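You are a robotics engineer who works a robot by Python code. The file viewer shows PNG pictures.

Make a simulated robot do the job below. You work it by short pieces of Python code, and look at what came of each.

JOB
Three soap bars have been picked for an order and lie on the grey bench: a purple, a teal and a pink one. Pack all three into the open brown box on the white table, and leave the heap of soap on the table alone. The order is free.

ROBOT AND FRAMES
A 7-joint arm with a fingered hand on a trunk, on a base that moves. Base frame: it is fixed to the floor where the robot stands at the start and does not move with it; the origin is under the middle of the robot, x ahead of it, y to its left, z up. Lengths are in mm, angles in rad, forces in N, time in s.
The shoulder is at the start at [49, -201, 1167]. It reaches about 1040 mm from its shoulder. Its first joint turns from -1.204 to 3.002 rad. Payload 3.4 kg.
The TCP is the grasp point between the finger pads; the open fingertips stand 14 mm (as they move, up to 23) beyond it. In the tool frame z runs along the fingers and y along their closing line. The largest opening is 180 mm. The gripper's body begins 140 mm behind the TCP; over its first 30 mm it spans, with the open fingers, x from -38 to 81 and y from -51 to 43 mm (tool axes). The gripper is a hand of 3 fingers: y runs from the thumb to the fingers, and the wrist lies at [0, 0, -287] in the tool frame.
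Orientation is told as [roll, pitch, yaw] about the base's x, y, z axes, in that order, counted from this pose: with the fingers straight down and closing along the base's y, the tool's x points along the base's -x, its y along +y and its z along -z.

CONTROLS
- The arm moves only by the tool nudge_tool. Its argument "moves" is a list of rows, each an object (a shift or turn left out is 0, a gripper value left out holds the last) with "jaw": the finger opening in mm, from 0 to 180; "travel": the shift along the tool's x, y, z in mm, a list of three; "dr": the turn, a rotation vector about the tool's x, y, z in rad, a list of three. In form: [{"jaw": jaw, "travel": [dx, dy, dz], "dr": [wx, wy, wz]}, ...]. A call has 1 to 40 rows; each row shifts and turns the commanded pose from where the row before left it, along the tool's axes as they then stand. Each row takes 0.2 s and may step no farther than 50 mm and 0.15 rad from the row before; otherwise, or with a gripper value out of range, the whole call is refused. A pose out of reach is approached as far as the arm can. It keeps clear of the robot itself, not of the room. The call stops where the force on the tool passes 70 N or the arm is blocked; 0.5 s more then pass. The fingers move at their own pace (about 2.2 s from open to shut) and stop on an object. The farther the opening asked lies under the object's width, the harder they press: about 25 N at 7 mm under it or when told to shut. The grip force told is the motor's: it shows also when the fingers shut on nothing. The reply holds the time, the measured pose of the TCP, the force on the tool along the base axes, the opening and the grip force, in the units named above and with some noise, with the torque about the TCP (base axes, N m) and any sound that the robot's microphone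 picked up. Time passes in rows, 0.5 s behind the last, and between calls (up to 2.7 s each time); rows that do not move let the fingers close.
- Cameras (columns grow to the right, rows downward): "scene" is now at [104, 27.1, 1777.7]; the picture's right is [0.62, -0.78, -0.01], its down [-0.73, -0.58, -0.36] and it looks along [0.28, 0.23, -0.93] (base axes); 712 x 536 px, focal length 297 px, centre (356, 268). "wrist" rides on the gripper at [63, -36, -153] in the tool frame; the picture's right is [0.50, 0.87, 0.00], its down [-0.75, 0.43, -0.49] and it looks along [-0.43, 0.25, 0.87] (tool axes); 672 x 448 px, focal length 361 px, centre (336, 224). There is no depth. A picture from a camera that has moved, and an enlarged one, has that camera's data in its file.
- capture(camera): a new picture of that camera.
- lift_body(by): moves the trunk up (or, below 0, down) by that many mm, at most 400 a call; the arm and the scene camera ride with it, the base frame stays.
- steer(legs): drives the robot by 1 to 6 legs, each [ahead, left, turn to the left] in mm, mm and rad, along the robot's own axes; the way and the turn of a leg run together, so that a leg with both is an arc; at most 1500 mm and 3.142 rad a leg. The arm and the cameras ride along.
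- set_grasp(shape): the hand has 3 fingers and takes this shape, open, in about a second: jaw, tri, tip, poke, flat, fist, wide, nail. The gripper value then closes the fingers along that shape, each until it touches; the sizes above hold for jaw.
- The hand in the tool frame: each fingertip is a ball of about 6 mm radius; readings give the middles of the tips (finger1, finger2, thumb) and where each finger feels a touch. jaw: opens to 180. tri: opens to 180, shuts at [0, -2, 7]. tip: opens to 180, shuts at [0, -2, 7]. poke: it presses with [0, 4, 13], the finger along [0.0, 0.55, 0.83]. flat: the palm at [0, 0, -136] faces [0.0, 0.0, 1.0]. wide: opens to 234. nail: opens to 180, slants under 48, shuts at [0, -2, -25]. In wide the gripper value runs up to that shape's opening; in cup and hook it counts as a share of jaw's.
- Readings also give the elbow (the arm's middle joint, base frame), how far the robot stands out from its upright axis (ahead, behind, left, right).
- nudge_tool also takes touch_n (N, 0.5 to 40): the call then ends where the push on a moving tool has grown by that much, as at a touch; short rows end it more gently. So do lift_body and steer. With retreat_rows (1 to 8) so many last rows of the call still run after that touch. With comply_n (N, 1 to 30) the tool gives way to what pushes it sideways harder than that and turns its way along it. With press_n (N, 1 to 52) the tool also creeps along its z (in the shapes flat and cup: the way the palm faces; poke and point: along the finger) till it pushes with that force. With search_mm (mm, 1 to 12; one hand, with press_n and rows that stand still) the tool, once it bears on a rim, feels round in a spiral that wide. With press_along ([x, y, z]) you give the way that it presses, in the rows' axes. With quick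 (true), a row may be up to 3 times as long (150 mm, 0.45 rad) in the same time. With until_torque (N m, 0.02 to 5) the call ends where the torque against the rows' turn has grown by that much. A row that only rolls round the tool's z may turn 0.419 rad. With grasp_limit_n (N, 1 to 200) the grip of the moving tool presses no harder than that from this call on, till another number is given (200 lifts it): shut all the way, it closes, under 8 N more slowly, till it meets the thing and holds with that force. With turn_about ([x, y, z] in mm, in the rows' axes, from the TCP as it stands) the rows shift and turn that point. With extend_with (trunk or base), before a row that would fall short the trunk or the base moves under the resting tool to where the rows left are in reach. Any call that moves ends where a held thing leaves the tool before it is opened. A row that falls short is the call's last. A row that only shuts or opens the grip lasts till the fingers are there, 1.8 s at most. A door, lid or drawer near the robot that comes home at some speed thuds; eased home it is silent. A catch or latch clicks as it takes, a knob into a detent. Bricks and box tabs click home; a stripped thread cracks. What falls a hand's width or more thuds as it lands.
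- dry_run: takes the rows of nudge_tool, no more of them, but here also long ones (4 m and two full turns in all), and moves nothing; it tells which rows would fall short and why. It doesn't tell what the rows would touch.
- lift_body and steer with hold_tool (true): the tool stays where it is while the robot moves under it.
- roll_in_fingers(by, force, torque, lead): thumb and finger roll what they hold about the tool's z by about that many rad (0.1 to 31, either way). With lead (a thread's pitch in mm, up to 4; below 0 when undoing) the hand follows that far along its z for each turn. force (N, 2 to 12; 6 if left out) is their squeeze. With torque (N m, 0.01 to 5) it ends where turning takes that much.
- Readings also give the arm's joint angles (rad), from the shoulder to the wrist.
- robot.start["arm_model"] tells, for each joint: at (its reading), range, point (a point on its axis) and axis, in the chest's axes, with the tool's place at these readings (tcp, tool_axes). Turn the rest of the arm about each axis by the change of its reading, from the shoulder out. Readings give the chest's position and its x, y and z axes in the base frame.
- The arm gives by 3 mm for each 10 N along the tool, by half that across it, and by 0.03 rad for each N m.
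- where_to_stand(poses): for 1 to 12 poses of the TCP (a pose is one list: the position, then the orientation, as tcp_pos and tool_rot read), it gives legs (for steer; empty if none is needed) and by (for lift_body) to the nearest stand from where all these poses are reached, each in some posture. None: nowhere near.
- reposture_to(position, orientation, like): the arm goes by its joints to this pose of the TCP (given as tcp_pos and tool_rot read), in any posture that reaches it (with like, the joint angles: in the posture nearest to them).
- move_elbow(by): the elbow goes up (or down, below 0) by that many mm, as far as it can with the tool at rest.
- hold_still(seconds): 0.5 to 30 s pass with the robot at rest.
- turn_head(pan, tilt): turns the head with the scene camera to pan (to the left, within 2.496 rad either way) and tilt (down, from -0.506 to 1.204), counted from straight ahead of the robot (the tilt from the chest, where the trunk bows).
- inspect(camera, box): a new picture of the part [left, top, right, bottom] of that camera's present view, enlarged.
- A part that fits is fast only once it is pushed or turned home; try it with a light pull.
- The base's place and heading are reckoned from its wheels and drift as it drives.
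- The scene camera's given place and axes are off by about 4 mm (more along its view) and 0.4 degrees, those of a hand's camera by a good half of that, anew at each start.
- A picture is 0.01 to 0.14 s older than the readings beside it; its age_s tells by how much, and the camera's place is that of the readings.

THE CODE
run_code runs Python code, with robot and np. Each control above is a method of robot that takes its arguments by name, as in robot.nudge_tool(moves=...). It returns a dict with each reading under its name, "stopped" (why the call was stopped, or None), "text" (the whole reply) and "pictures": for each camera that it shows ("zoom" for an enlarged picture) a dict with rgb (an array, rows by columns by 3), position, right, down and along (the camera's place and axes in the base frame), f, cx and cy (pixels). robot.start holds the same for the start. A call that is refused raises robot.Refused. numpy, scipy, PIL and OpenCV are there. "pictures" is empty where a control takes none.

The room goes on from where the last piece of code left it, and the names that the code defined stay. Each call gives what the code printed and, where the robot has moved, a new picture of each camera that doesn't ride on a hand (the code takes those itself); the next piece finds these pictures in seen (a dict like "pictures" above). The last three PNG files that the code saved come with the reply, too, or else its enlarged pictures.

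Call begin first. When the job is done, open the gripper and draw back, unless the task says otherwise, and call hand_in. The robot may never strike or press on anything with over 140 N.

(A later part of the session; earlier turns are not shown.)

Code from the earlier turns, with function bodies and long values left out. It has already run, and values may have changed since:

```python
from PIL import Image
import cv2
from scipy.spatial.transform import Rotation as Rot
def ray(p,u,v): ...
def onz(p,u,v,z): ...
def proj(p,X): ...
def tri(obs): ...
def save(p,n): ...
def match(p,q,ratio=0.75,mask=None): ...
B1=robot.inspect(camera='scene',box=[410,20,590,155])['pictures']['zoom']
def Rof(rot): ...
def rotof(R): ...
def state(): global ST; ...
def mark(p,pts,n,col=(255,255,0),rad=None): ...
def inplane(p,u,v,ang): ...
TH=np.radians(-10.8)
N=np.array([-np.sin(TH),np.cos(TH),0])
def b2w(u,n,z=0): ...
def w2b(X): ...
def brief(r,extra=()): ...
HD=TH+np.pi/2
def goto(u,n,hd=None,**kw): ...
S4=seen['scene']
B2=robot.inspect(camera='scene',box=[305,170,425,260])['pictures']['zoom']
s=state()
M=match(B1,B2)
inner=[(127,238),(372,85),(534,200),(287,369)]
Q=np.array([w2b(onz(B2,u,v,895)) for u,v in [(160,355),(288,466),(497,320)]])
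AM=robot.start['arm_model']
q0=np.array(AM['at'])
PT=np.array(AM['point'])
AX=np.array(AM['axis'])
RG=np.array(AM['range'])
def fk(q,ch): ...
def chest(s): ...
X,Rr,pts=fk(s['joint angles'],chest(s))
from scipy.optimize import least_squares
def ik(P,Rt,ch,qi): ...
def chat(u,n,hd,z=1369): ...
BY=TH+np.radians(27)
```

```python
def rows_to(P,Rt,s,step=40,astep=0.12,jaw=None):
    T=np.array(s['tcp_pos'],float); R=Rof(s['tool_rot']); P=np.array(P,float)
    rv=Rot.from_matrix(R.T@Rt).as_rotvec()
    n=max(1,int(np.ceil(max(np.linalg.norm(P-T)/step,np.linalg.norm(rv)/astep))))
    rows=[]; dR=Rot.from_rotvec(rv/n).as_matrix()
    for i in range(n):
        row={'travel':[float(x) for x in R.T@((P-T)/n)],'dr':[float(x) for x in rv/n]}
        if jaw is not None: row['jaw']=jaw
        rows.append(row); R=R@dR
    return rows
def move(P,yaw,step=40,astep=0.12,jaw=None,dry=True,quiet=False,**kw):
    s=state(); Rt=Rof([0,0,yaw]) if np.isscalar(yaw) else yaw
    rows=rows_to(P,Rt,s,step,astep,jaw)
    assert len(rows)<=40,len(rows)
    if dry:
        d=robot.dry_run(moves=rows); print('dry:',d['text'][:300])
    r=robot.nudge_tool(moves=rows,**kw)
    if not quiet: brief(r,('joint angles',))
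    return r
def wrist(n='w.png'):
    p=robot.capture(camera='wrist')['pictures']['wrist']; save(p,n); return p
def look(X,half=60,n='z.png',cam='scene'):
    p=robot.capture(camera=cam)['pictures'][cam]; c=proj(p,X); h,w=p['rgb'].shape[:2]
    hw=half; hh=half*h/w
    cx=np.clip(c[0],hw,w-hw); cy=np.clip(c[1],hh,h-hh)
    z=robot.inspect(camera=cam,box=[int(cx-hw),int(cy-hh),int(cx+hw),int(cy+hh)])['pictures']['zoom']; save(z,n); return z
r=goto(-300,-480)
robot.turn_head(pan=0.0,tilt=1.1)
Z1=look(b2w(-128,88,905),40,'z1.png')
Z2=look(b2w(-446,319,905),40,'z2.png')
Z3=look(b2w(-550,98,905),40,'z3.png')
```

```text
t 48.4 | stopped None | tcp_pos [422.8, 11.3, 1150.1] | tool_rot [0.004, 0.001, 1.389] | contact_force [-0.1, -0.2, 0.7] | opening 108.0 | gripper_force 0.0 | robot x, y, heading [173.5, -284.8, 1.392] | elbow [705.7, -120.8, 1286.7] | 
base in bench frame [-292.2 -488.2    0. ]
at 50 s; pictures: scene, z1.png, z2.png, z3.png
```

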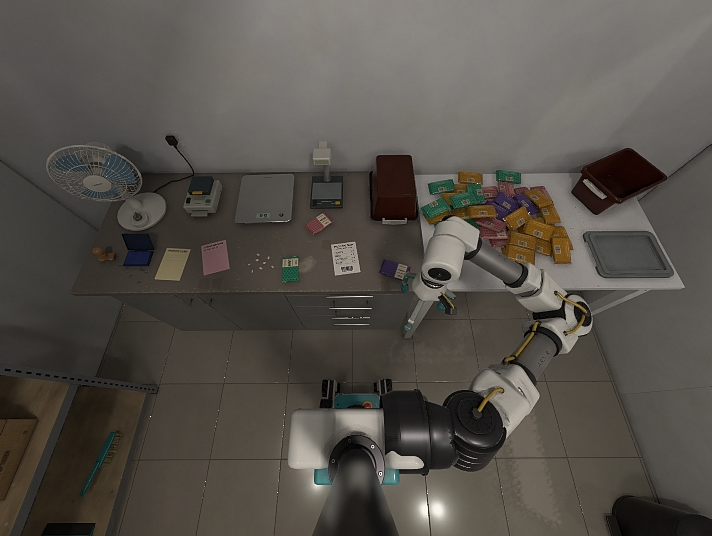

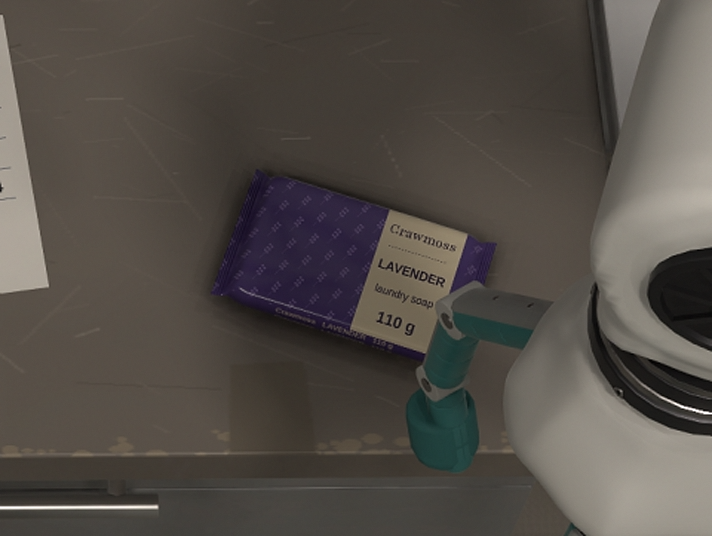

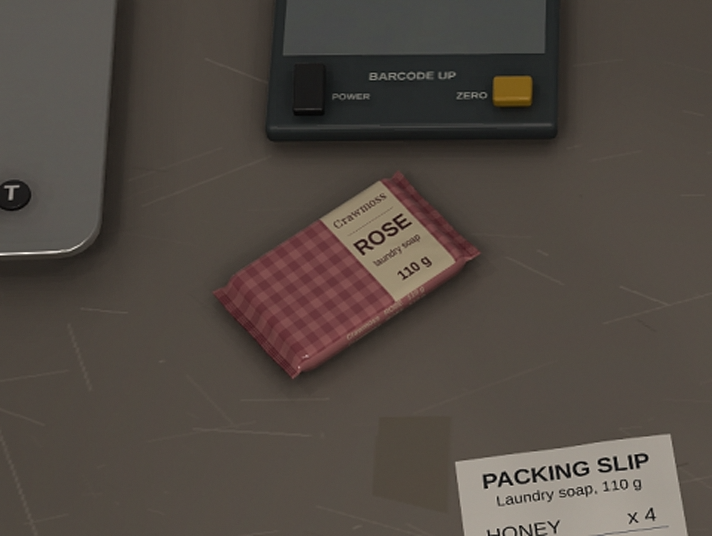

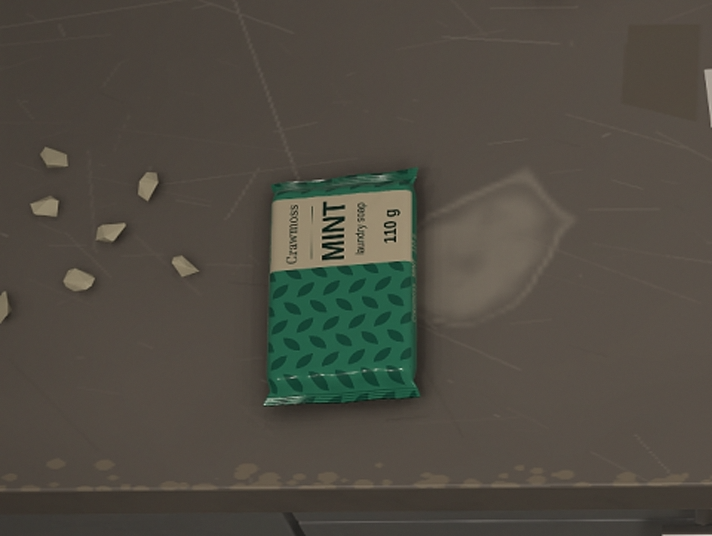

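```python
Pp=np.array([onz(Z1,u,v,903) for u,v in [(258,170),(497,243),(212,294)]]); cp=(Pp[1]+Pp[2])/2; d=Pp[1]-Pp[0]; ap=np.arctan2(d[1],d[0]); print(cp,np.degrees(ap),np.linalg.norm(d))
s=state()
for yaw in (ap+np.pi/2,ap+np.pi,ap+1.5*np.pi):
    q,e=ik(np.r_[cp[:2],1000],Rof([0,0,yaw]),chest(s),np.array(s['joint angles'])*[1,1,1,1,1,1,0.3]); print(round(yaw,2),np.round(q,2).tolist(),round(e,1))
r=move(np.r_[cp[:2],1060],ap+np.pi,jaw=140)
W1=wrist('w1.png')
r=move(np.r_[cp[:2],970],ap+np.pi)
W2=wrist('w2.png')
```

```text
[440.  254.2 903. ] -29.95338682148968 114.50032388145479
1.05 [0.99, 0.57, -0.83, 1.43, -2.13, 1.86, 2.51] 0.0
2.62 [1.11, 0.63, -1.03, 1.42, -1.98, 1.75, 1.0] 0.0
4.19 [1.18, 0.65, -1.15, 1.42, -1.9, 1.68, -0.55] 0.0
dry: every row is in reach
fingertips at the last pose, as now bent (base frame): [[470.0, 203.0, 1055.0], [380.0, 255.0, 1055.0], [471.0, 308.0, 1055.0]]
t 53.4 | stopped None | tcp_pos [439.3, 254.5, 1062.0] | tool_rot [0.0, -0.002, 2.615] | contact_force [-0.8, -0.5, 0.1] | opening 138.5 | gripper_force 0.0 | robot x, y, heading [173.4, -284.7, 1.392] | elbow [647.5, -32.7, 1311.3] | joint angles [1.356, 0.681, -1.267, 1.452, -1.763, 1.712, 1.077] | 
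   >> joints allow a turn about the tool's z of: [1.92, -4.014]
dry: every row is in reach
fingertips at the last pose, as now bent (base frame): [[479.0, 188.0, 963.0], [365.0, 254.0, 963.0], [478.0, 320.0, 963.0]]
t 55.3 | stopped None | tcp_pos [439.9, 253.1, 970.1] | tool_rot [0.002, -0.003, 2.626] | contact_force [0.1, 0.2, -0.5] | opening 138.6 | gripper_force 0.0 | robot x, y, heading [173.3, -284.7, 1.392] | elbow [642.5, -37.7, 1270.6] | joint angles [1.232, 0.674, -1.312, 1.419, -1.841, 1.571, 1.047] | 
   >> joints allow a turn about the tool's z of: [1.92, -4.014]
at 55 s; pictures: scene, w1.png, w2.png
```

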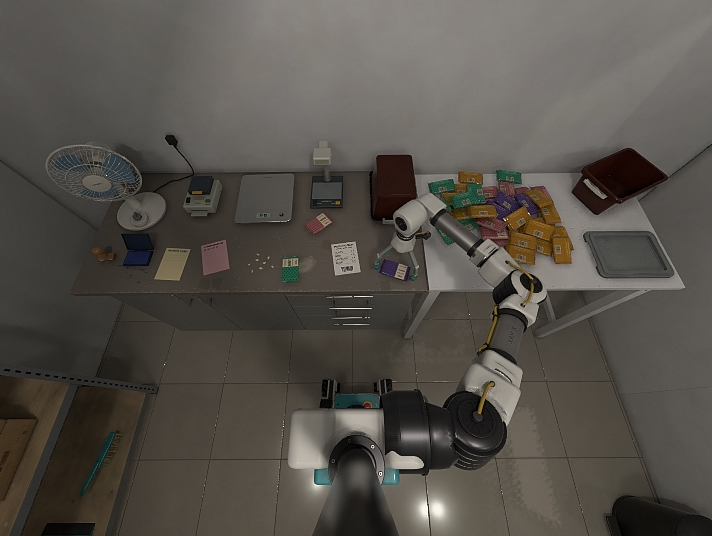

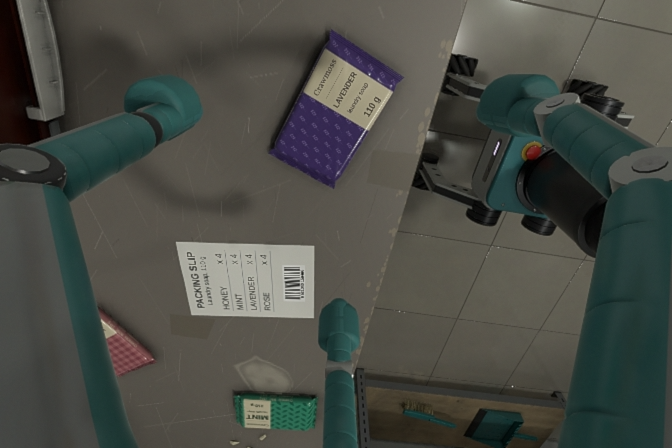

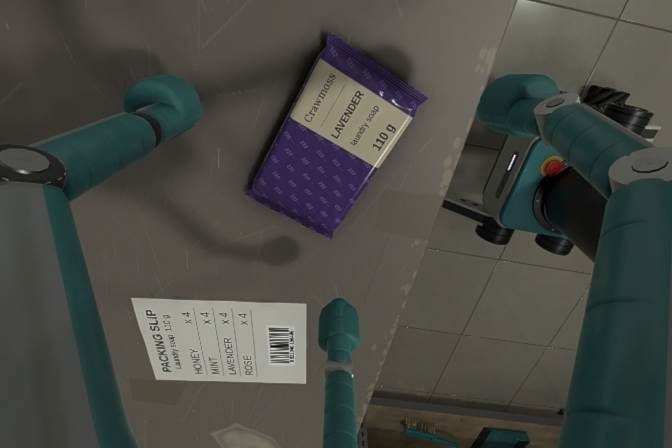

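```python
look(np.r_[cp[:2],990],36,'z1.png')
move(np.r_[cp[:2],970]+N*45,ap+np.pi,dry=False,quiet=True); W3=wrist('w3.png')
move(np.r_[cp[:2],970]-N*45,ap+np.pi,dry=False,quiet=True); W4=wrist('w4.png')
M=match(W3,W4); M=M[(M[:,5]<1.5)&(M[:,4]>850)&(M[:,4]<940)]
dd=np.linalg.norm(M[:,2:4]-cp[:2],axis=1)
print('bar',np.sort(M[dd<45,4])); print('other',np.sort(M[(dd>70)&(dd<280),4]))
cs2=[(329,32),(428,98),(331,238),(245,193)]; cs1=[(330,30),(404,77),(333,187),(268,151)]
for a_,b_ in zip(cs2,cs1): print(tri([(W2,*a_),(W1,*b_)]))
```

```text
bar [900.1 900.8 900.9 901.  901.  901.9]
other [884.  884.6 885.6 885.7 886.2 886.8 886.9]
(array([497.5, 263.9, 559. ]), [0.0, 0.1])
(array([471.8, 198.5, 896. ]), [0.7, 0.5])
(array([373.2, 257.4, 897.4]), [0.8, 0.6])
(array([407.1, 317.4, 892.9]), [0.7, 0.5])
at 59 s; pictures: scene, z1.png, w3.png, w4.png
```

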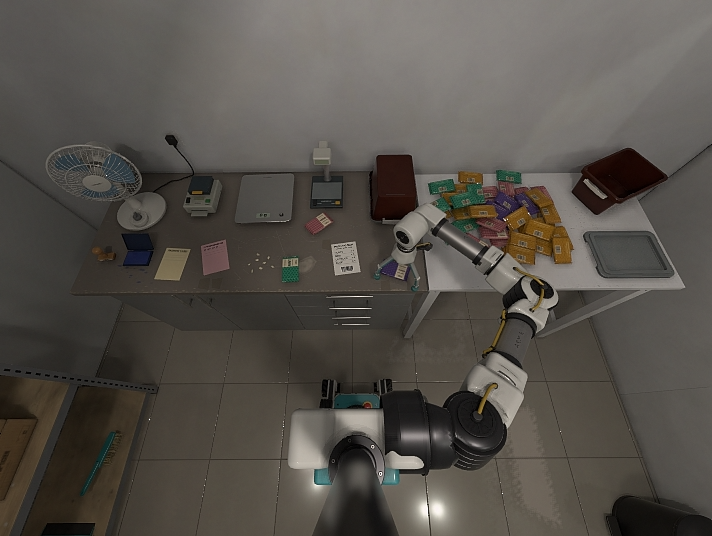

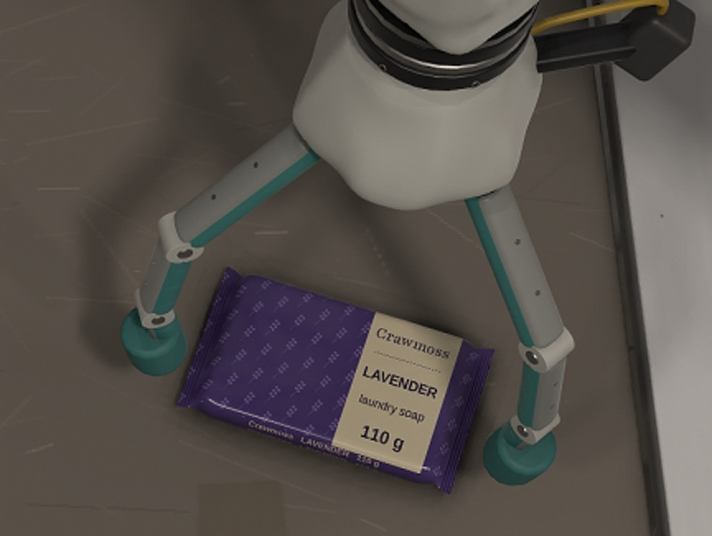

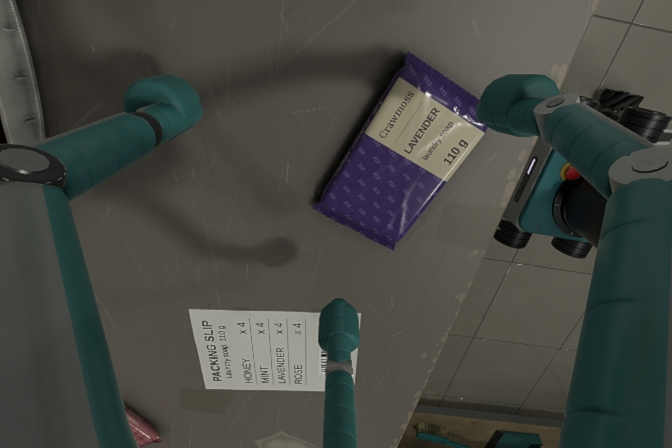

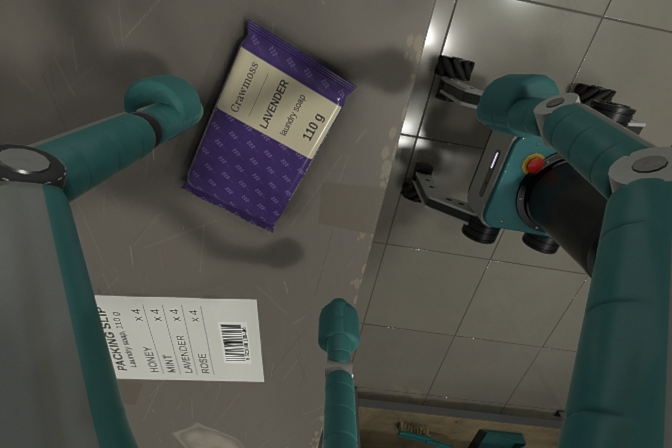

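```python
def barpose(p,cs,z):
    P=np.array([onz(p,u,v,z) for u,v in cs]); e=[P[(i+1)%4]-P[i] for i in range(4)]
    L=[np.linalg.norm(x) for x in e]; d=(e[0]-e[2]) if L[0]>L[1] else (e[1]-e[3])
    return P.mean(0),np.arctan2(d[1],d[0])%np.pi,np.round(L,1)
for p_,cs in ((W2,cs2),(W1,cs1),(W4,[(248,20),(356,86),(274,231),(182,186)])):
    c_,a_,L=barpose(p_,cs,895); print(c_,np.degrees(a_),L)
cp,ap,_=barpose(W2,cs2,895)
yaw=ap+np.pi/2
def toolY(yaw): return np.array([-np.sin(yaw),np.cos(yaw),0])
G=cp-14*toolY(yaw)
r=move(np.r_[G[:2],935],yaw,jaw=120)
W5=wrist('w5.png')
r=move(np.r_[G[:2],912],yaw,dry=False,step=10,touch_n=4)
r=move(np.r_[G[:2],892],yaw,dry=False,step=2,touch_n=3); print(r['text'])
W6=wrist('w6.png'); look(G,30,'z1.png')
```

```text
[439.6 257.4 895. ] 149.5152880228656 [ 69.4 116.2  69.8 114.9]
[439.3 258.4 895. ] 149.26596429933784 [ 70.2 115.7  69.5 113.4]
[439.6 256.  895. ] 150.0603999736736 [ 68.8 114.4  69.1 113. ]
dry: every row is in reach
fingertips at the last pose, as now bent (base frame): [[494.0, 302.0, 928.0], [428.0, 188.0, 928.0], [362.0, 303.0, 928.0]]
t 62.4 | stopped None | tcp_pos [427.0, 264.3, 934.7] | tool_rot [-0.003, 0.0, -2.097] | contact_force [0.4, 0.7, -0.1] | opening 121.2 | gripper_force 0.0 | robot x, y, heading [173.3, -284.8, 1.392] | elbow [631.5, -24.8, 1271.4] | joint angles [1.26, 0.628, -1.436, 1.346, -1.808, 1.463, -0.511] | 
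   >> joints allow a turn about the tool's z of: [3.491, -2.443]
t 64.5 | stopped stopped in row 3: the force on the tool changed by as much as was asked; the commanded pose now lies on the row's line, as far along as the tool got | tcp_pos [428.6, 266.8, 918.0] | tool_rot [0.006, 0.005, -2.106] | contact_force [0.1, 0.8, 0.1] | opening 121.2 | gripper_force 0.1 | robot x, y, heading [173.3, -284.8, 1.392] | elbow [632.9, -23.0, 1261.4] | joint angles [1.241, 0.62, -1.445, 1.328, -1.827, 1.442, -0.506] | 
   >> joints allow a turn about the tool's z of: [4.014, -2.443]
   >> stopped in row 3: the force on the tool changed by as much as was asked; the commanded pose now lies on the row's line, as far along as the tool got
t 66.2 | stopped stopped in row 4: the force on the tool changed by as much as was asked; the commanded pose now lies on the row's line, as far along as the tool got | tcp_pos [427.0, 265.5, 916.7] | tool_rot [0.006, 0.006, -2.106] | contact_force [0.1, 0.2, 0.9] | opening 120.8 | gripper_force 0.0 | robot x, y, heading [173.3, -284.8, 1.392] | elbow [625.7, -24.9, 1263.3] | joint angles [1.241, 0.618, -1.447, 1.328, -1.829, 1.44, -0.503] | 
   >> touch: [[61.5, 34.3, 13.3], -, -]
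   >> joints allow a turn about the tool's z of: [4.014, -2.443]
   >> stopped in row 4: the force on the tool changed by as much as was asked; the commanded pose now lies on the row's line, as far along as the tool got
t: 66.2
tcp_pos: [427.0, 265.5, 916.7]
tool_rot: [0.006, 0.006, -2.106]
contact_force: [0.1, 0.2, 0.9]
moment: [0.05, -0.07, -0.03]
opening: 120.8
gripper_force: 0.0
shape: jaw
fingertips: [[58.0, 34.2, 6.5], [-58.5, 32.9, 8.3], [0.5, -65.7, 6.6]]
touch: [[61.5, 34.3, 13.3], -, -]
joint angles: [1.241, 0.618, -1.447, 1.328, -1.829, 1.44, -0.503]
elbow: [625.7, -24.9, 1263.3]
joints allow a turn about the tool's z of: [4.014, -2.443]
trunk travel left (down, up): [-473.0, 69.0]
robot x, y, heading: [173.3, -284.8, 1.392]
stands out: [681.0, 286.0, 263.0, 480.0]
chest position: [183.7, -279.0, 1367.1]
chest axes: [[0.1795, 0.9837, -0.0057], [-0.9838, 0.1795, 0.0039], [0.0048, 0.0049, 1.0]]
head pan, tilt: [0.0, 1.101]
stopped in row 4: the force on the tool changed by as much as was asked; the commanded pose now lies on the row's line, as far along as the tool got
at 66 s; pictures: scene, w5.png, w6.png, z1.png
```

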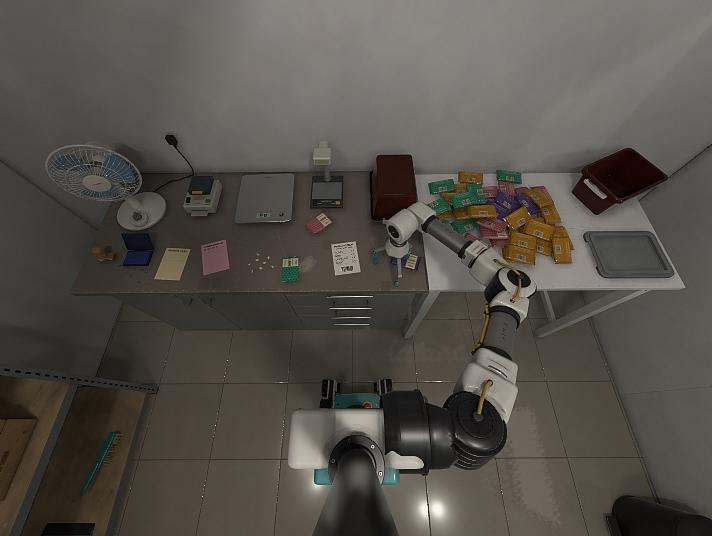

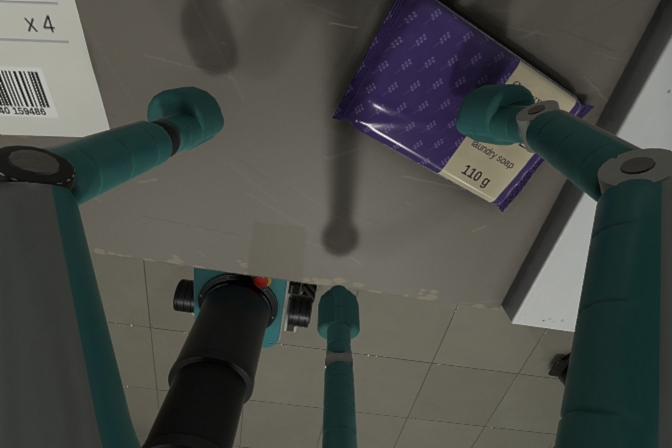

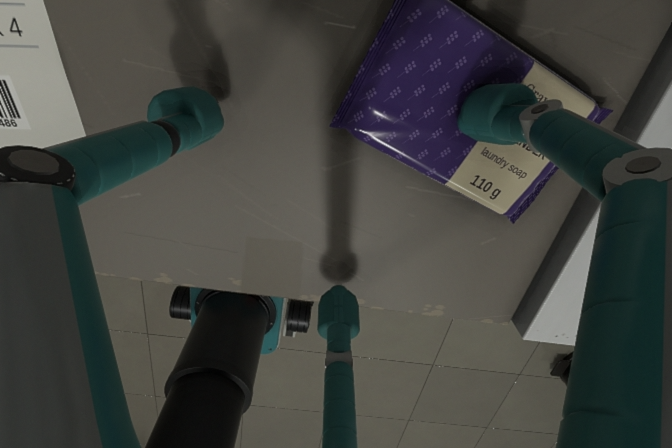

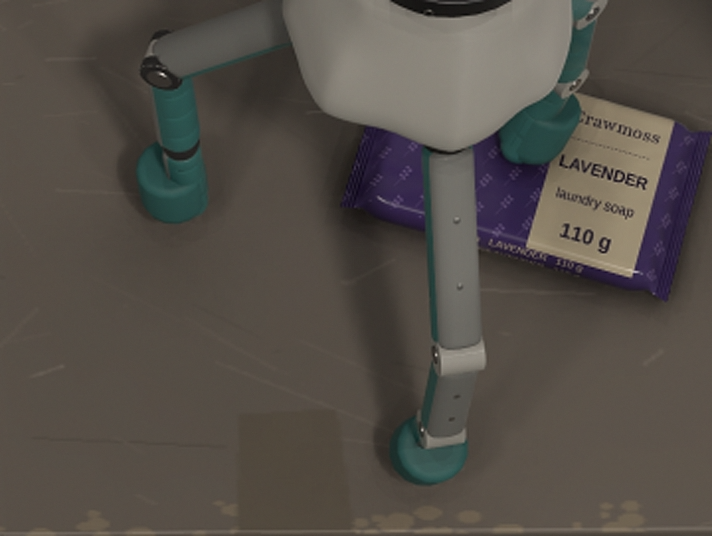

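```python
Z6=look(G,45,'z1.png')
for p_,cs in ((W5,[(334,117),(502,211),(594,106)]),(W6,[(331,125),(513,222),(612,111)])):
    P=np.array([onz(p_,u,v,895) for u,v in cs]); d=P[1]-P[0]; print(P,(P[0]+P[2])/2,np.degrees(np.arctan2(d[1],d[0])))
print('paper corner',onz(W5,108,134,886),onz(W2,306,303,886))
print('tape',onz(W5,304,224,886),onz(W2,379,192,886),onz(W2,377,231,886))
s=state()
r=move(np.array(s['tcp_pos'])+[0,0,70],yaw,dry=False,step=20)
W7=wrist('w7.png'); save(W5,'w5.png')
```

```text
[[425.5 293.9 895. ]
 [525.6 238.5 895. ]
 [559.3 299.3 895. ]] [492.4 296.6 895. ] -28.969581617695063
[[425.8 293.3 895. ]
 [526.2 238.1 895. ]
 [559.7 298.  895. ]] [492.8 295.6 895. ] -28.797279690181576
paper corner [298.1 282.7 886. ] [299.9 278.6 886. ]
tape [405.8 224.5 886. ] [405.2 222.5 886. ] [372.6 221.9 886. ]
t 68.6 | stopped None | tcp_pos [428.0, 263.7, 987.5] | tool_rot [-0.006, -0.004, -2.098] | contact_force [0.4, 0.2, -0.9] | opening 120.8 | gripper_force 0.0 | robot x, y, heading [173.3, -284.8, 1.392] | elbow [639.3, -23.5, 1291.4] | joint angles [1.325, 0.648, -1.407, 1.388, -1.766, 1.545, -0.497] | 
   >> joints allow a turn about the tool's z of: [3.491, -2.443]
at 69 s; pictures: scene, z1.png, w7.png, w5.png
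```

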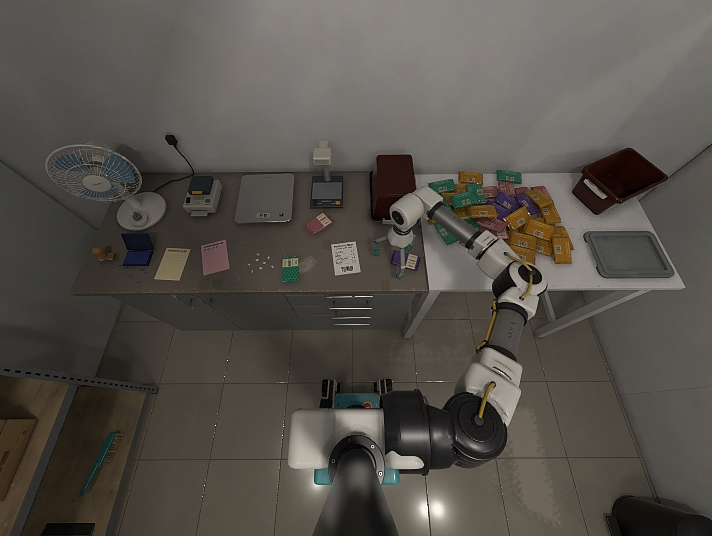

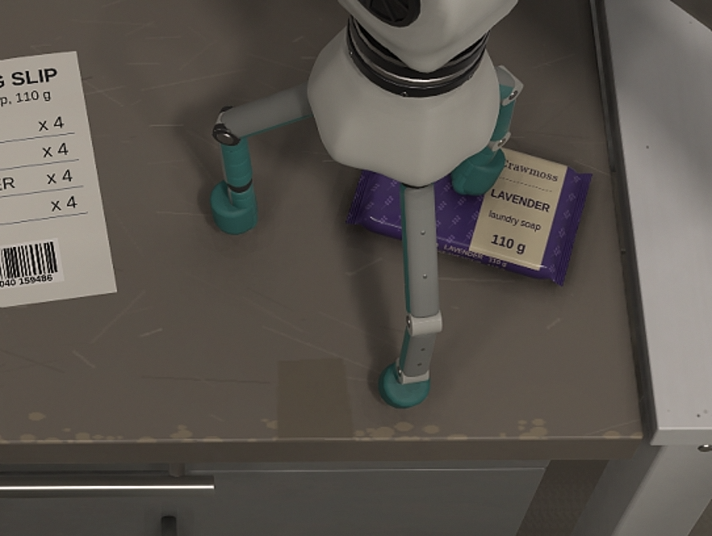

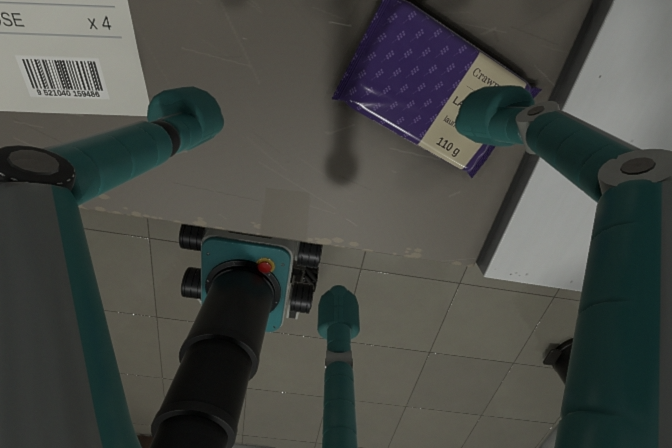

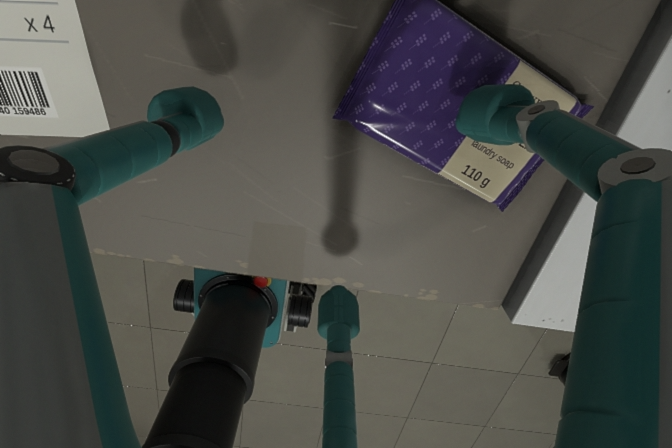

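```python
cp=np.array([492.6,296,895]); ap=np.radians(151)
yaw=ap+np.pi/2; G=cp-14*toolY(yaw)
def outline(p,c,a,n,z=895,L=115,Wd=69):
    im=p['rgb'].copy(); e=np.array([np.cos(a),np.sin(a),0]); f=np.array([-np.sin(a),np.cos(a),0]); c=np.r_[c[:2],z]
    for sx,sy in ((1,1),(1,-1),(-1,-1),(-1,1)):
        u=proj(p,c+e*sx*L/2+f*sy*Wd/2); cv2.circle(im,(int(round(u[0]-.5)),int(round(u[1]-.5))),3,(255,255,0),1)
    Image.fromarray(im).save(n)
r=move(np.r_[G[:2],985],yaw,dry=False,step=25)
outline(wrist(),cp,ap,'w1.png')
r=move(np.r_[G[:2],935],yaw,dry=False,step=15)
W5=wrist(); outline(W5,cp,ap,'w.png')
```

```text
t 70.3 | stopped None | tcp_pos [481.7, 304.0, 983.9] | tool_rot [-0.003, 0.0, -2.08] | contact_force [-0.1, 0.0, -0.3] | opening 120.8 | gripper_force 0.0 | robot x, y, heading [173.4, -284.7, 1.392] | elbow [638.5, -18.0, 1295.8] | joint angles [1.339, 0.634, -1.4, 1.19, -1.763, 1.527, -0.698] | 
   >> joints allow a turn about the tool's z of: [3.665, -2.269]
t 72.2 | stopped None | tcp_pos [480.3, 301.4, 936.2] | tool_rot [0.001, -0.002, -2.071] | contact_force [0.2, 0.2, 0.2] | opening 120.8 | gripper_force 0.1 | robot x, y, heading [173.3, -284.7, 1.392] | elbow [630.4, -20.8, 1274.1] | joint angles [1.276, 0.614, -1.417, 1.152, -1.789, 1.454, -0.719] | 
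   >> joints allow a turn about the tool's z of: [3.665, -2.269]
at 72 s; pictures: scene, w1.png, w.png
```

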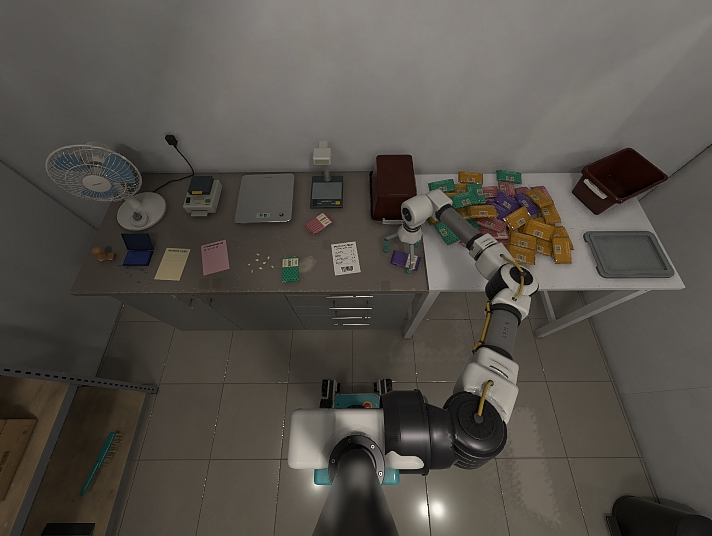

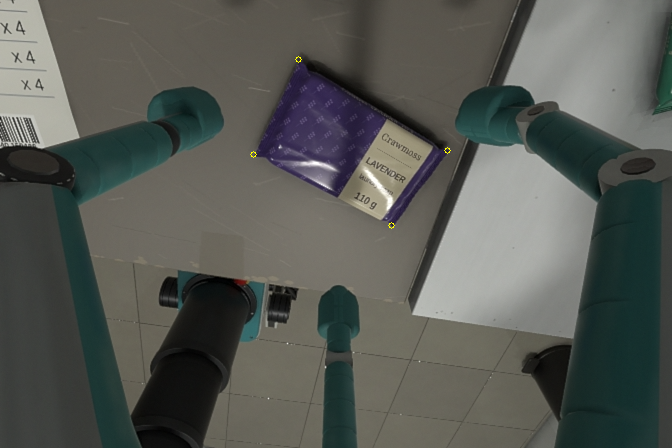

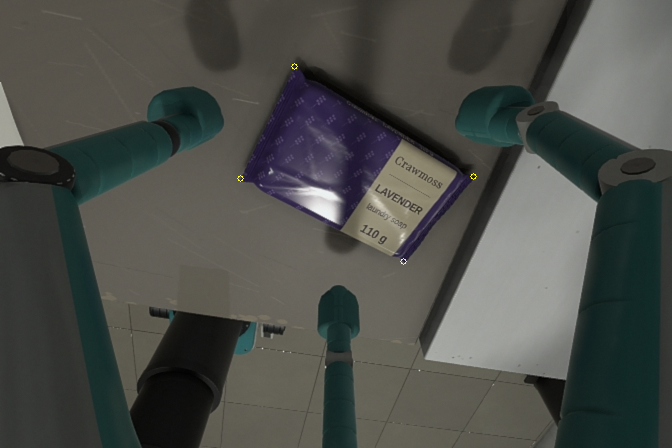

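```python
r=move(np.r_[G[:2],910],yaw,dry=False,step=5,touch_n=4)
r=move(np.r_[G[:2],893],yaw,dry=False,step=1.5,touch_n=3); print(r.get('touch'))
W5=wrist(); outline(W5,cp,ap,'w.png')
```

```text
t 74.4 | stopped None | tcp_pos [480.3, 302.1, 909.2] | tool_rot [-0.002, -0.004, -2.081] | contact_force [-0.1, 0.2, 0.3] | opening 120.8 | gripper_force 0.1 | robot x, y, heading [173.3, -284.8, 1.392] | elbow [621.8, -15.7, 1264.2] | joint angles [1.243, 0.599, -1.424, 1.114, -1.799, 1.414, -0.728] | 
   >> joints allow a turn about the tool's z of: [3.84, -2.269]
t 77.0 | stopped stopped in row 8: the force on the tool changed by as much as was asked; the commanded pose now lies on the row's line, as far along as the tool got | tcp_pos [480.0, 304.2, 902.4] | tool_rot [0.0, -0.002, -2.081] | contact_force [-0.1, -0.6, 1.4] | opening 120.3 | gripper_force 0.0 | robot x, y, heading [173.3, -284.9, 1.392] | elbow [620.7, -18.8, 1259.3] | joint angles [1.234, 0.59, -1.426, 1.098, -1.805, 1.403, -0.733] | 
   >> touch: [[60.1, 34.1, 13.8], [-59.7, 35.7, 14.7], -]
   >> joints allow a turn about the tool's z of: [3.84, -2.269]
   >> stopped in row 8: the force on the tool changed by as much as was asked; the commanded pose now lies on the row's line, as far along as the tool got
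[[60.1, 34.1, 13.8], [-59.7, 35.7, 14.7], None]
at 77 s; pictures: scene, w.png
```

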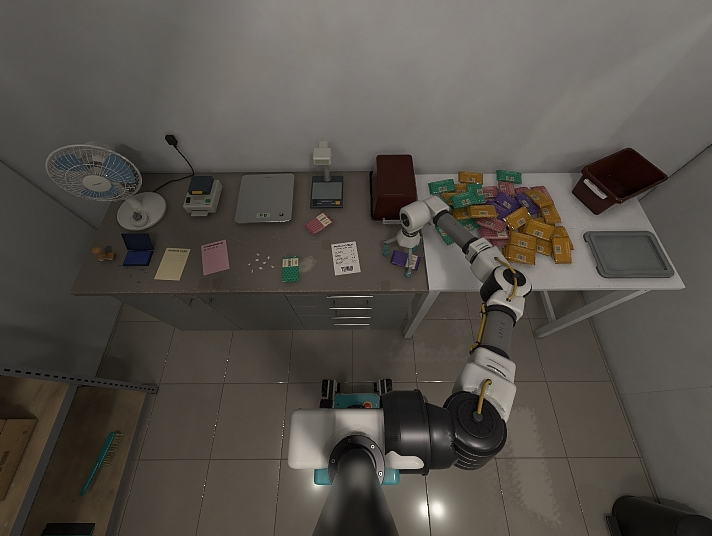

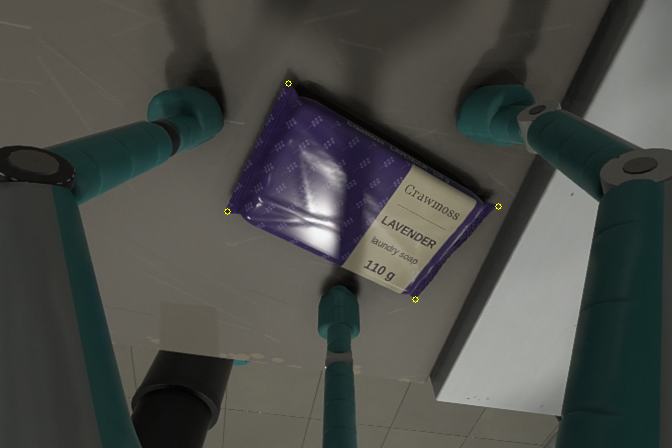

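```python
r=robot.nudge_tool(moves=[{'travel':[0,0,-1.5]},{'jaw':100},{}]); brief(r,('fingertips',))
r=robot.nudge_tool(moves=[{'jaw':60}]+[{}]*5,grasp_limit_n=12); brief(r,('fingertips',))
W5=wrist(); outline(W5,cp,ap,'w.png'); look(G,30,'z1.png');
```

```text
t 78.7 | stopped None | tcp_pos [479.9, 303.5, 903.4] | tool_rot [-0.002, -0.002, -2.081] | contact_force [0.0, -0.4, 0.5] | opening 100.2 | gripper_force 0.1 | robot x, y, heading [173.3, -284.7, 1.392] | elbow [622.7, -18.2, 1263.5] | fingertips [[49.0, 27.6, 7.3], [-47.9, 27.7, 7.0], [0.2, -56.7, 7.3]] | 
   >> mean force: [-0.02, 0.11, 0.72]
   >> joints allow a turn about the tool's z of: [3.84, -2.269]
t 80.7 | stopped None | tcp_pos [479.8, 303.5, 903.2] | tool_rot [-0.002, -0.002, -2.081] | contact_force [-0.2, -0.6, 0.7] | opening 73.6 | gripper_force 12.1 | robot x, y, heading [173.3, -284.8, 1.392] | elbow [622.7, -18.2, 1263.5] | fingertips [[38.3, 21.3, 7.5], [-38.6, 21.8, 7.3], [0.2, -42.6, 6.1]] | 
   >> mean force: [-0.13, 0.27, -0.03]
   >> touch: [[34.4, 20.6, 7.3], [-34.8, 22.4, 7.0], [0.7, -38.4, 6.1]]
   >> joints allow a turn about the tool's z of: [3.84, -2.269]
at 81 s; pictures: scene, w.png, z1.png
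```

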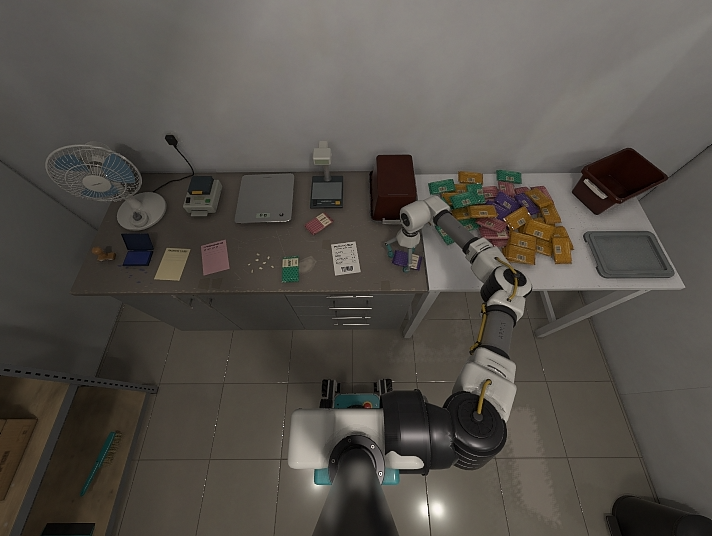

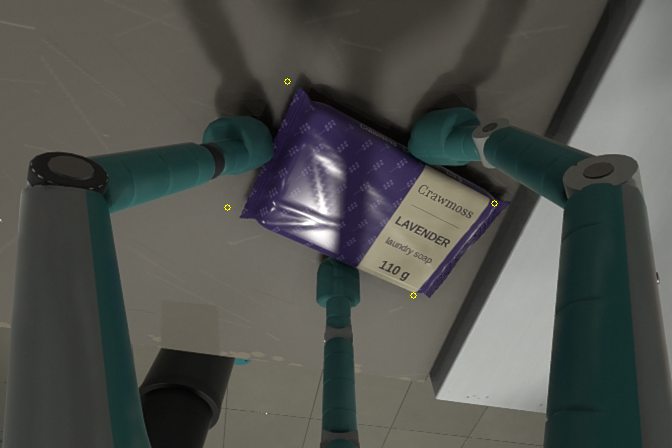

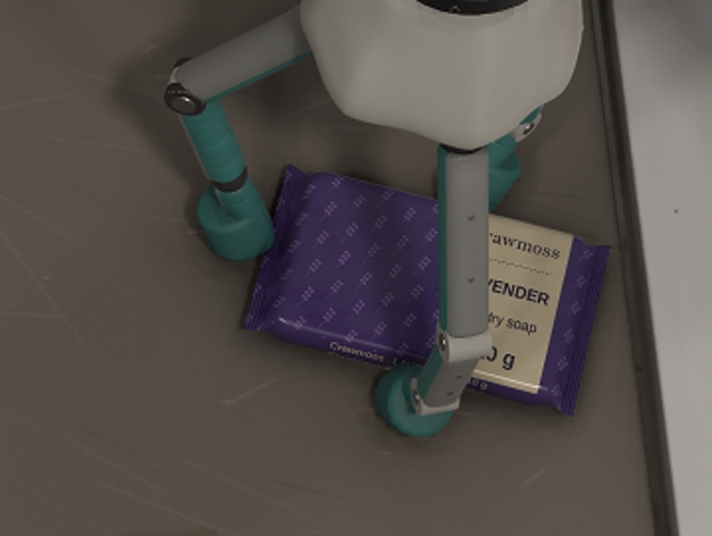

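```python
r=robot.nudge_tool(moves=[{'travel':[0,0,-5]}]*5+[{}]*3); brief(r,('fingertips',))
wrist('w1.png')
if r['stopped'] is None and r['opening']>68:
    r=robot.nudge_tool(moves=[{'travel':[0,0,-20]}]*9+[{}]*3); brief(r,('fingertips',))
wrist('w2.png'); look(r['tcp_pos'],35,'z1.png');
```

```text
t 82.4 | stopped None | tcp_pos [480.0, 303.6, 927.9] | tool_rot [0.002, 0.0, -2.079] | contact_force [0.2, -0.5, -0.9] | opening 72.7 | gripper_force 11.9 | robot x, y, heading [173.3, -284.8, 1.392] | elbow [624.7, -18.0, 1273.3] | fingertips [[37.3, 23.2, 6.6], [-38.5, 23.1, 7.2], [0.4, -40.7, 8.3]] | 
   >> mean force: [0.26, -0.14, -1.24]
   >> touch: [[34.6, 23.3, 6.7], [-35.6, 22.5, 7.3], [-0.4, -36.0, 7.2]]
   >> joints allow a turn about the tool's z of: [3.84, -2.269]
t 85.2 | stopped None | tcp_pos [479.5, 302.5, 1108.4] | tool_rot [0.002, 0.0, -2.079] | contact_force [0.5, -0.4, -1.7] | opening 72.7 | gripper_force 12.1 | robot x, y, heading [173.3, -284.8, 1.392] | elbow [636.6, -13.1, 1349.6] | fingertips [[37.3, 23.2, 6.6], [-38.7, 23.7, 7.5], [0.4, -40.7, 8.3]] | 
   >> mean force: [-0.22, -0.31, -0.95]
   >> touch: [[34.1, 23.1, 7.5], [-35.5, 23.8, 6.8], [-0.5, -36.0, 7.2]]
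   >> joints allow a turn about the tool's z of: [3.665, -2.269]
at 85 s; pictures: scene, w1.png, w2.png, z1.png
```

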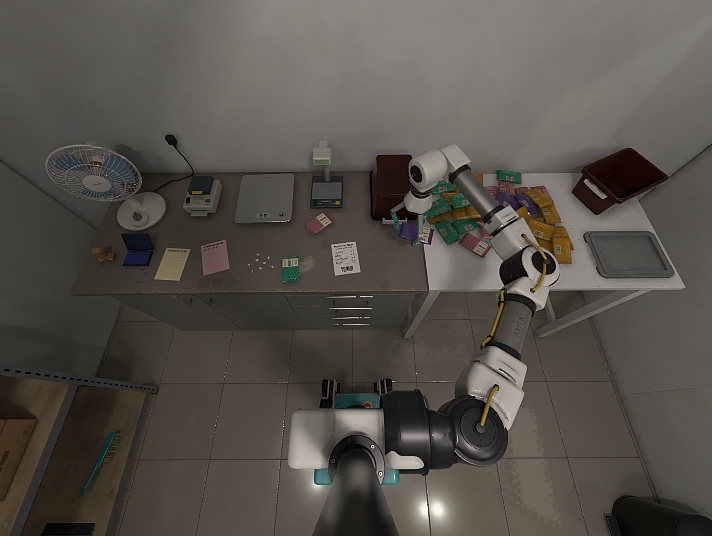

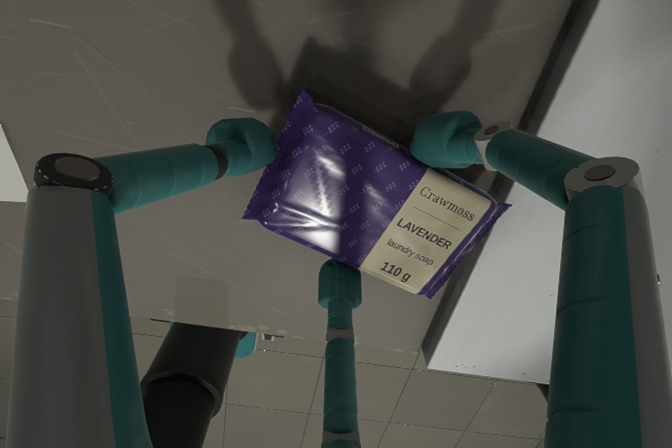

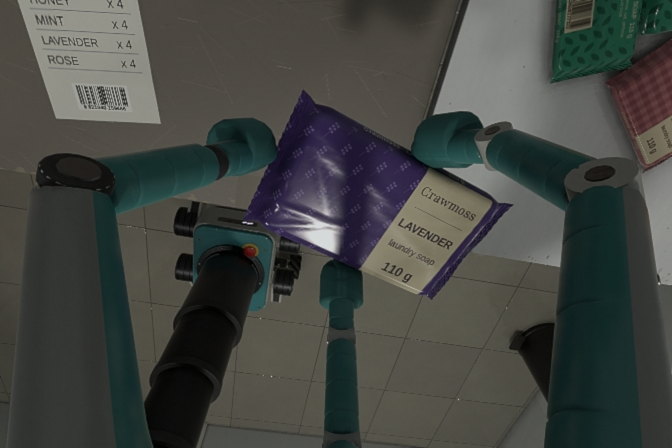

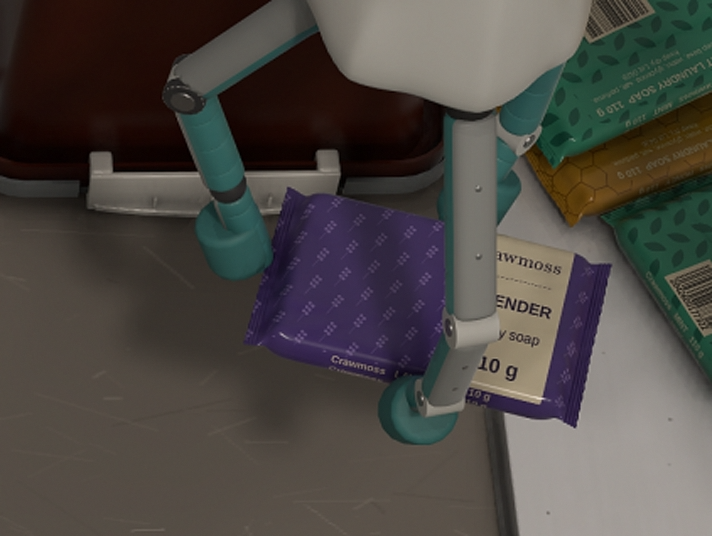

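```python
s=state(); R=Rof(s['tool_rot']); T=np.array(s['tcp_pos']); W=wrist()
print('knuckles',inplane(W,600,172,np.radians(30)),inplane(W,73,168,np.radians(-90)))
r=goto(600,-540,HD+0.8)
assert r['stopped'] is None and r['opening']>68
r=goto(650,-345,HD+0.8)
robot.turn_head(pan=-1.0,tilt=1.0)
B3=look(b2w(837,487,980),62,'z1.png'); wrist('w.png');
```

```text
knuckles (np.float64(79.16848932567099), np.float64(-66.99571372975524)) (np.float64(77.78802923590037), np.float64(-61.97632544485572))
t 94.1 | stopped None | tcp_pos [822.4, 116.1, 1108.8] | tool_rot [0.005, 0.0, -1.294] | contact_force [0.3, 0.0, -0.3] | opening 72.7 | gripper_force 12.0 | robot x, y, heading [1020.6, -512.4, 2.176] | elbow [1159.8, 3.9, 1350.5] | 
   >> touch: [[34.0, 23.5, 8.0], [-35.0, 23.9, 7.1], [0.3, -35.7, 7.5]]
base in bench frame [ 582.5 -553.     0. ]
t 97.2 | stopped None | tcp_pos [929.8, 307.5, 1108.1] | tool_rot [0.005, 0.0, -1.295] | contact_force [0.9, -0.8, -0.8] | opening 72.7 | gripper_force 11.7 | robot x, y, heading [1125.4, -324.4, 2.175] | elbow [1262.5, 195.6, 1350.9] | 
   >> touch: [[34.8, 22.5, 6.9], [-34.6, 24.1, 6.3], [0.1, -35.1, 7.0]]
base in bench frame [ 650.3 -348.7    0. ]
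at 99 s; pictures: scene, z1.png, w.png
```

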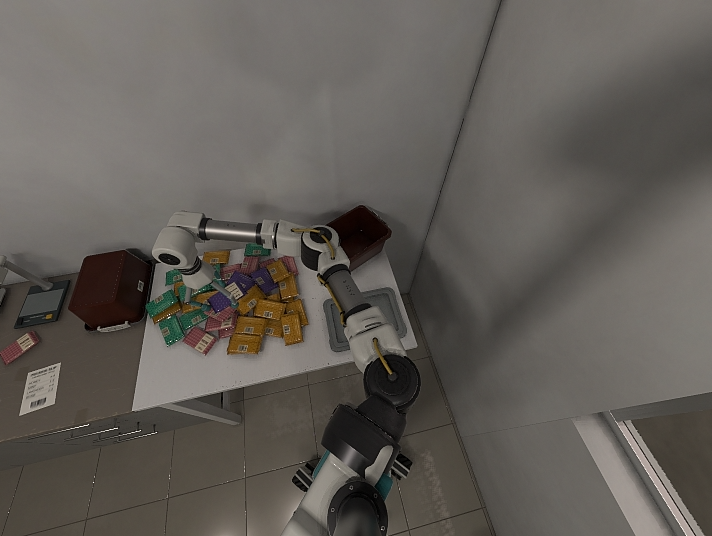

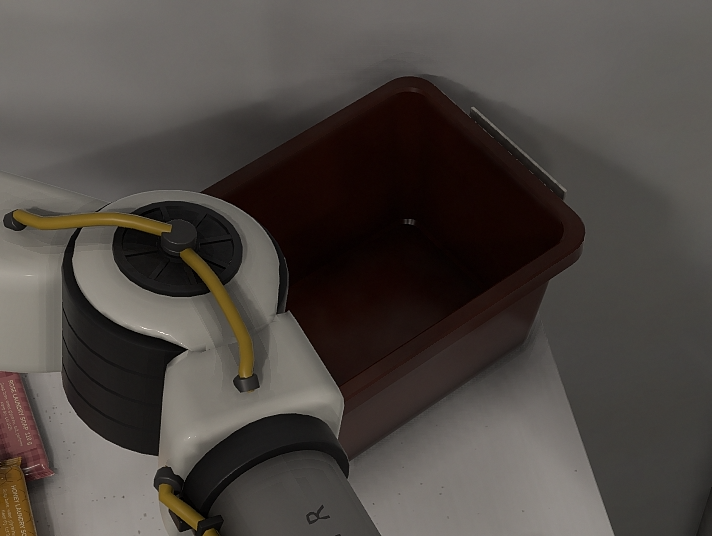

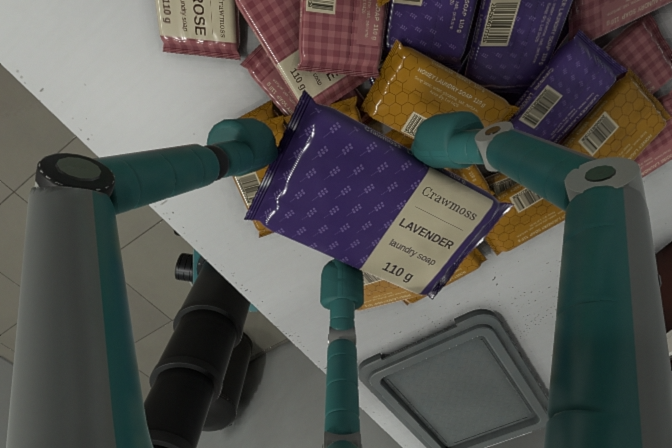

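```python
for z in (1020,1030):
    a_,b_=onz(B3,410,82,z),onz(B3,573,236,z); d=a_-b_; ang=np.arctan2(d[1],d[0])-np.pi/2
    cB=(a_+b_)/2-132*np.array([np.cos(ang),np.sin(ang),0]); print(cB,w2b(cB),np.degrees(ang),np.linalg.norm(d))
aB=BY
def EA(a): return np.array([np.cos(a),np.sin(a),0]),np.array([-np.sin(a),np.cos(a),0])
ea,eb=EA(aB); yawB=aB-np.pi/3
Pb=cB-eb*19
s=state()
r=move(np.r_[Pb[:2],1140],yawB,step=25,astep=0.08)
WB1=wrist('w1.png'); B4=look(cB,62,'z1.png')
```

```text
[1457.4  463.  1020. ] [ 828.9  486.9 1020. ] 14.766930413699196 192.5628340107881
[1453.2  455.1 1030. ] [ 826.2  478.4 1030. ] 14.76693041369917 190.5747807998572
dry: every row is in reach
fingertips at the last pose, as now bent (base frame): [[1448.0, 478.0, 1133.0], [1503.0, 426.0, 1133.0], [1431.0, 406.0, 1133.0]]
t 104.9 | stopped None | tcp_pos [1460.2, 434.4, 1139.7] | tool_rot [0.004, -0.001, -0.768] | contact_force [-0.3, 0.3, -0.6] | opening 72.6 | gripper_force 12.8 | robot x, y, heading [1125.5, -324.4, 2.175] | elbow [1550.3, 91.9, 1369.9] | joint angles [1.457, 1.443, -1.22, 1.04, -1.716, 1.761, -2.19] | 
   >> touch: [[35.6, 22.5, 7.6], [-33.6, 24.7, 7.5], [-0.5, -34.6, 6.8]]
   >> joints allow a turn about the tool's z of: [5.236, -0.698]
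at 105 s; pictures: scene, w1.png, z1.png
```

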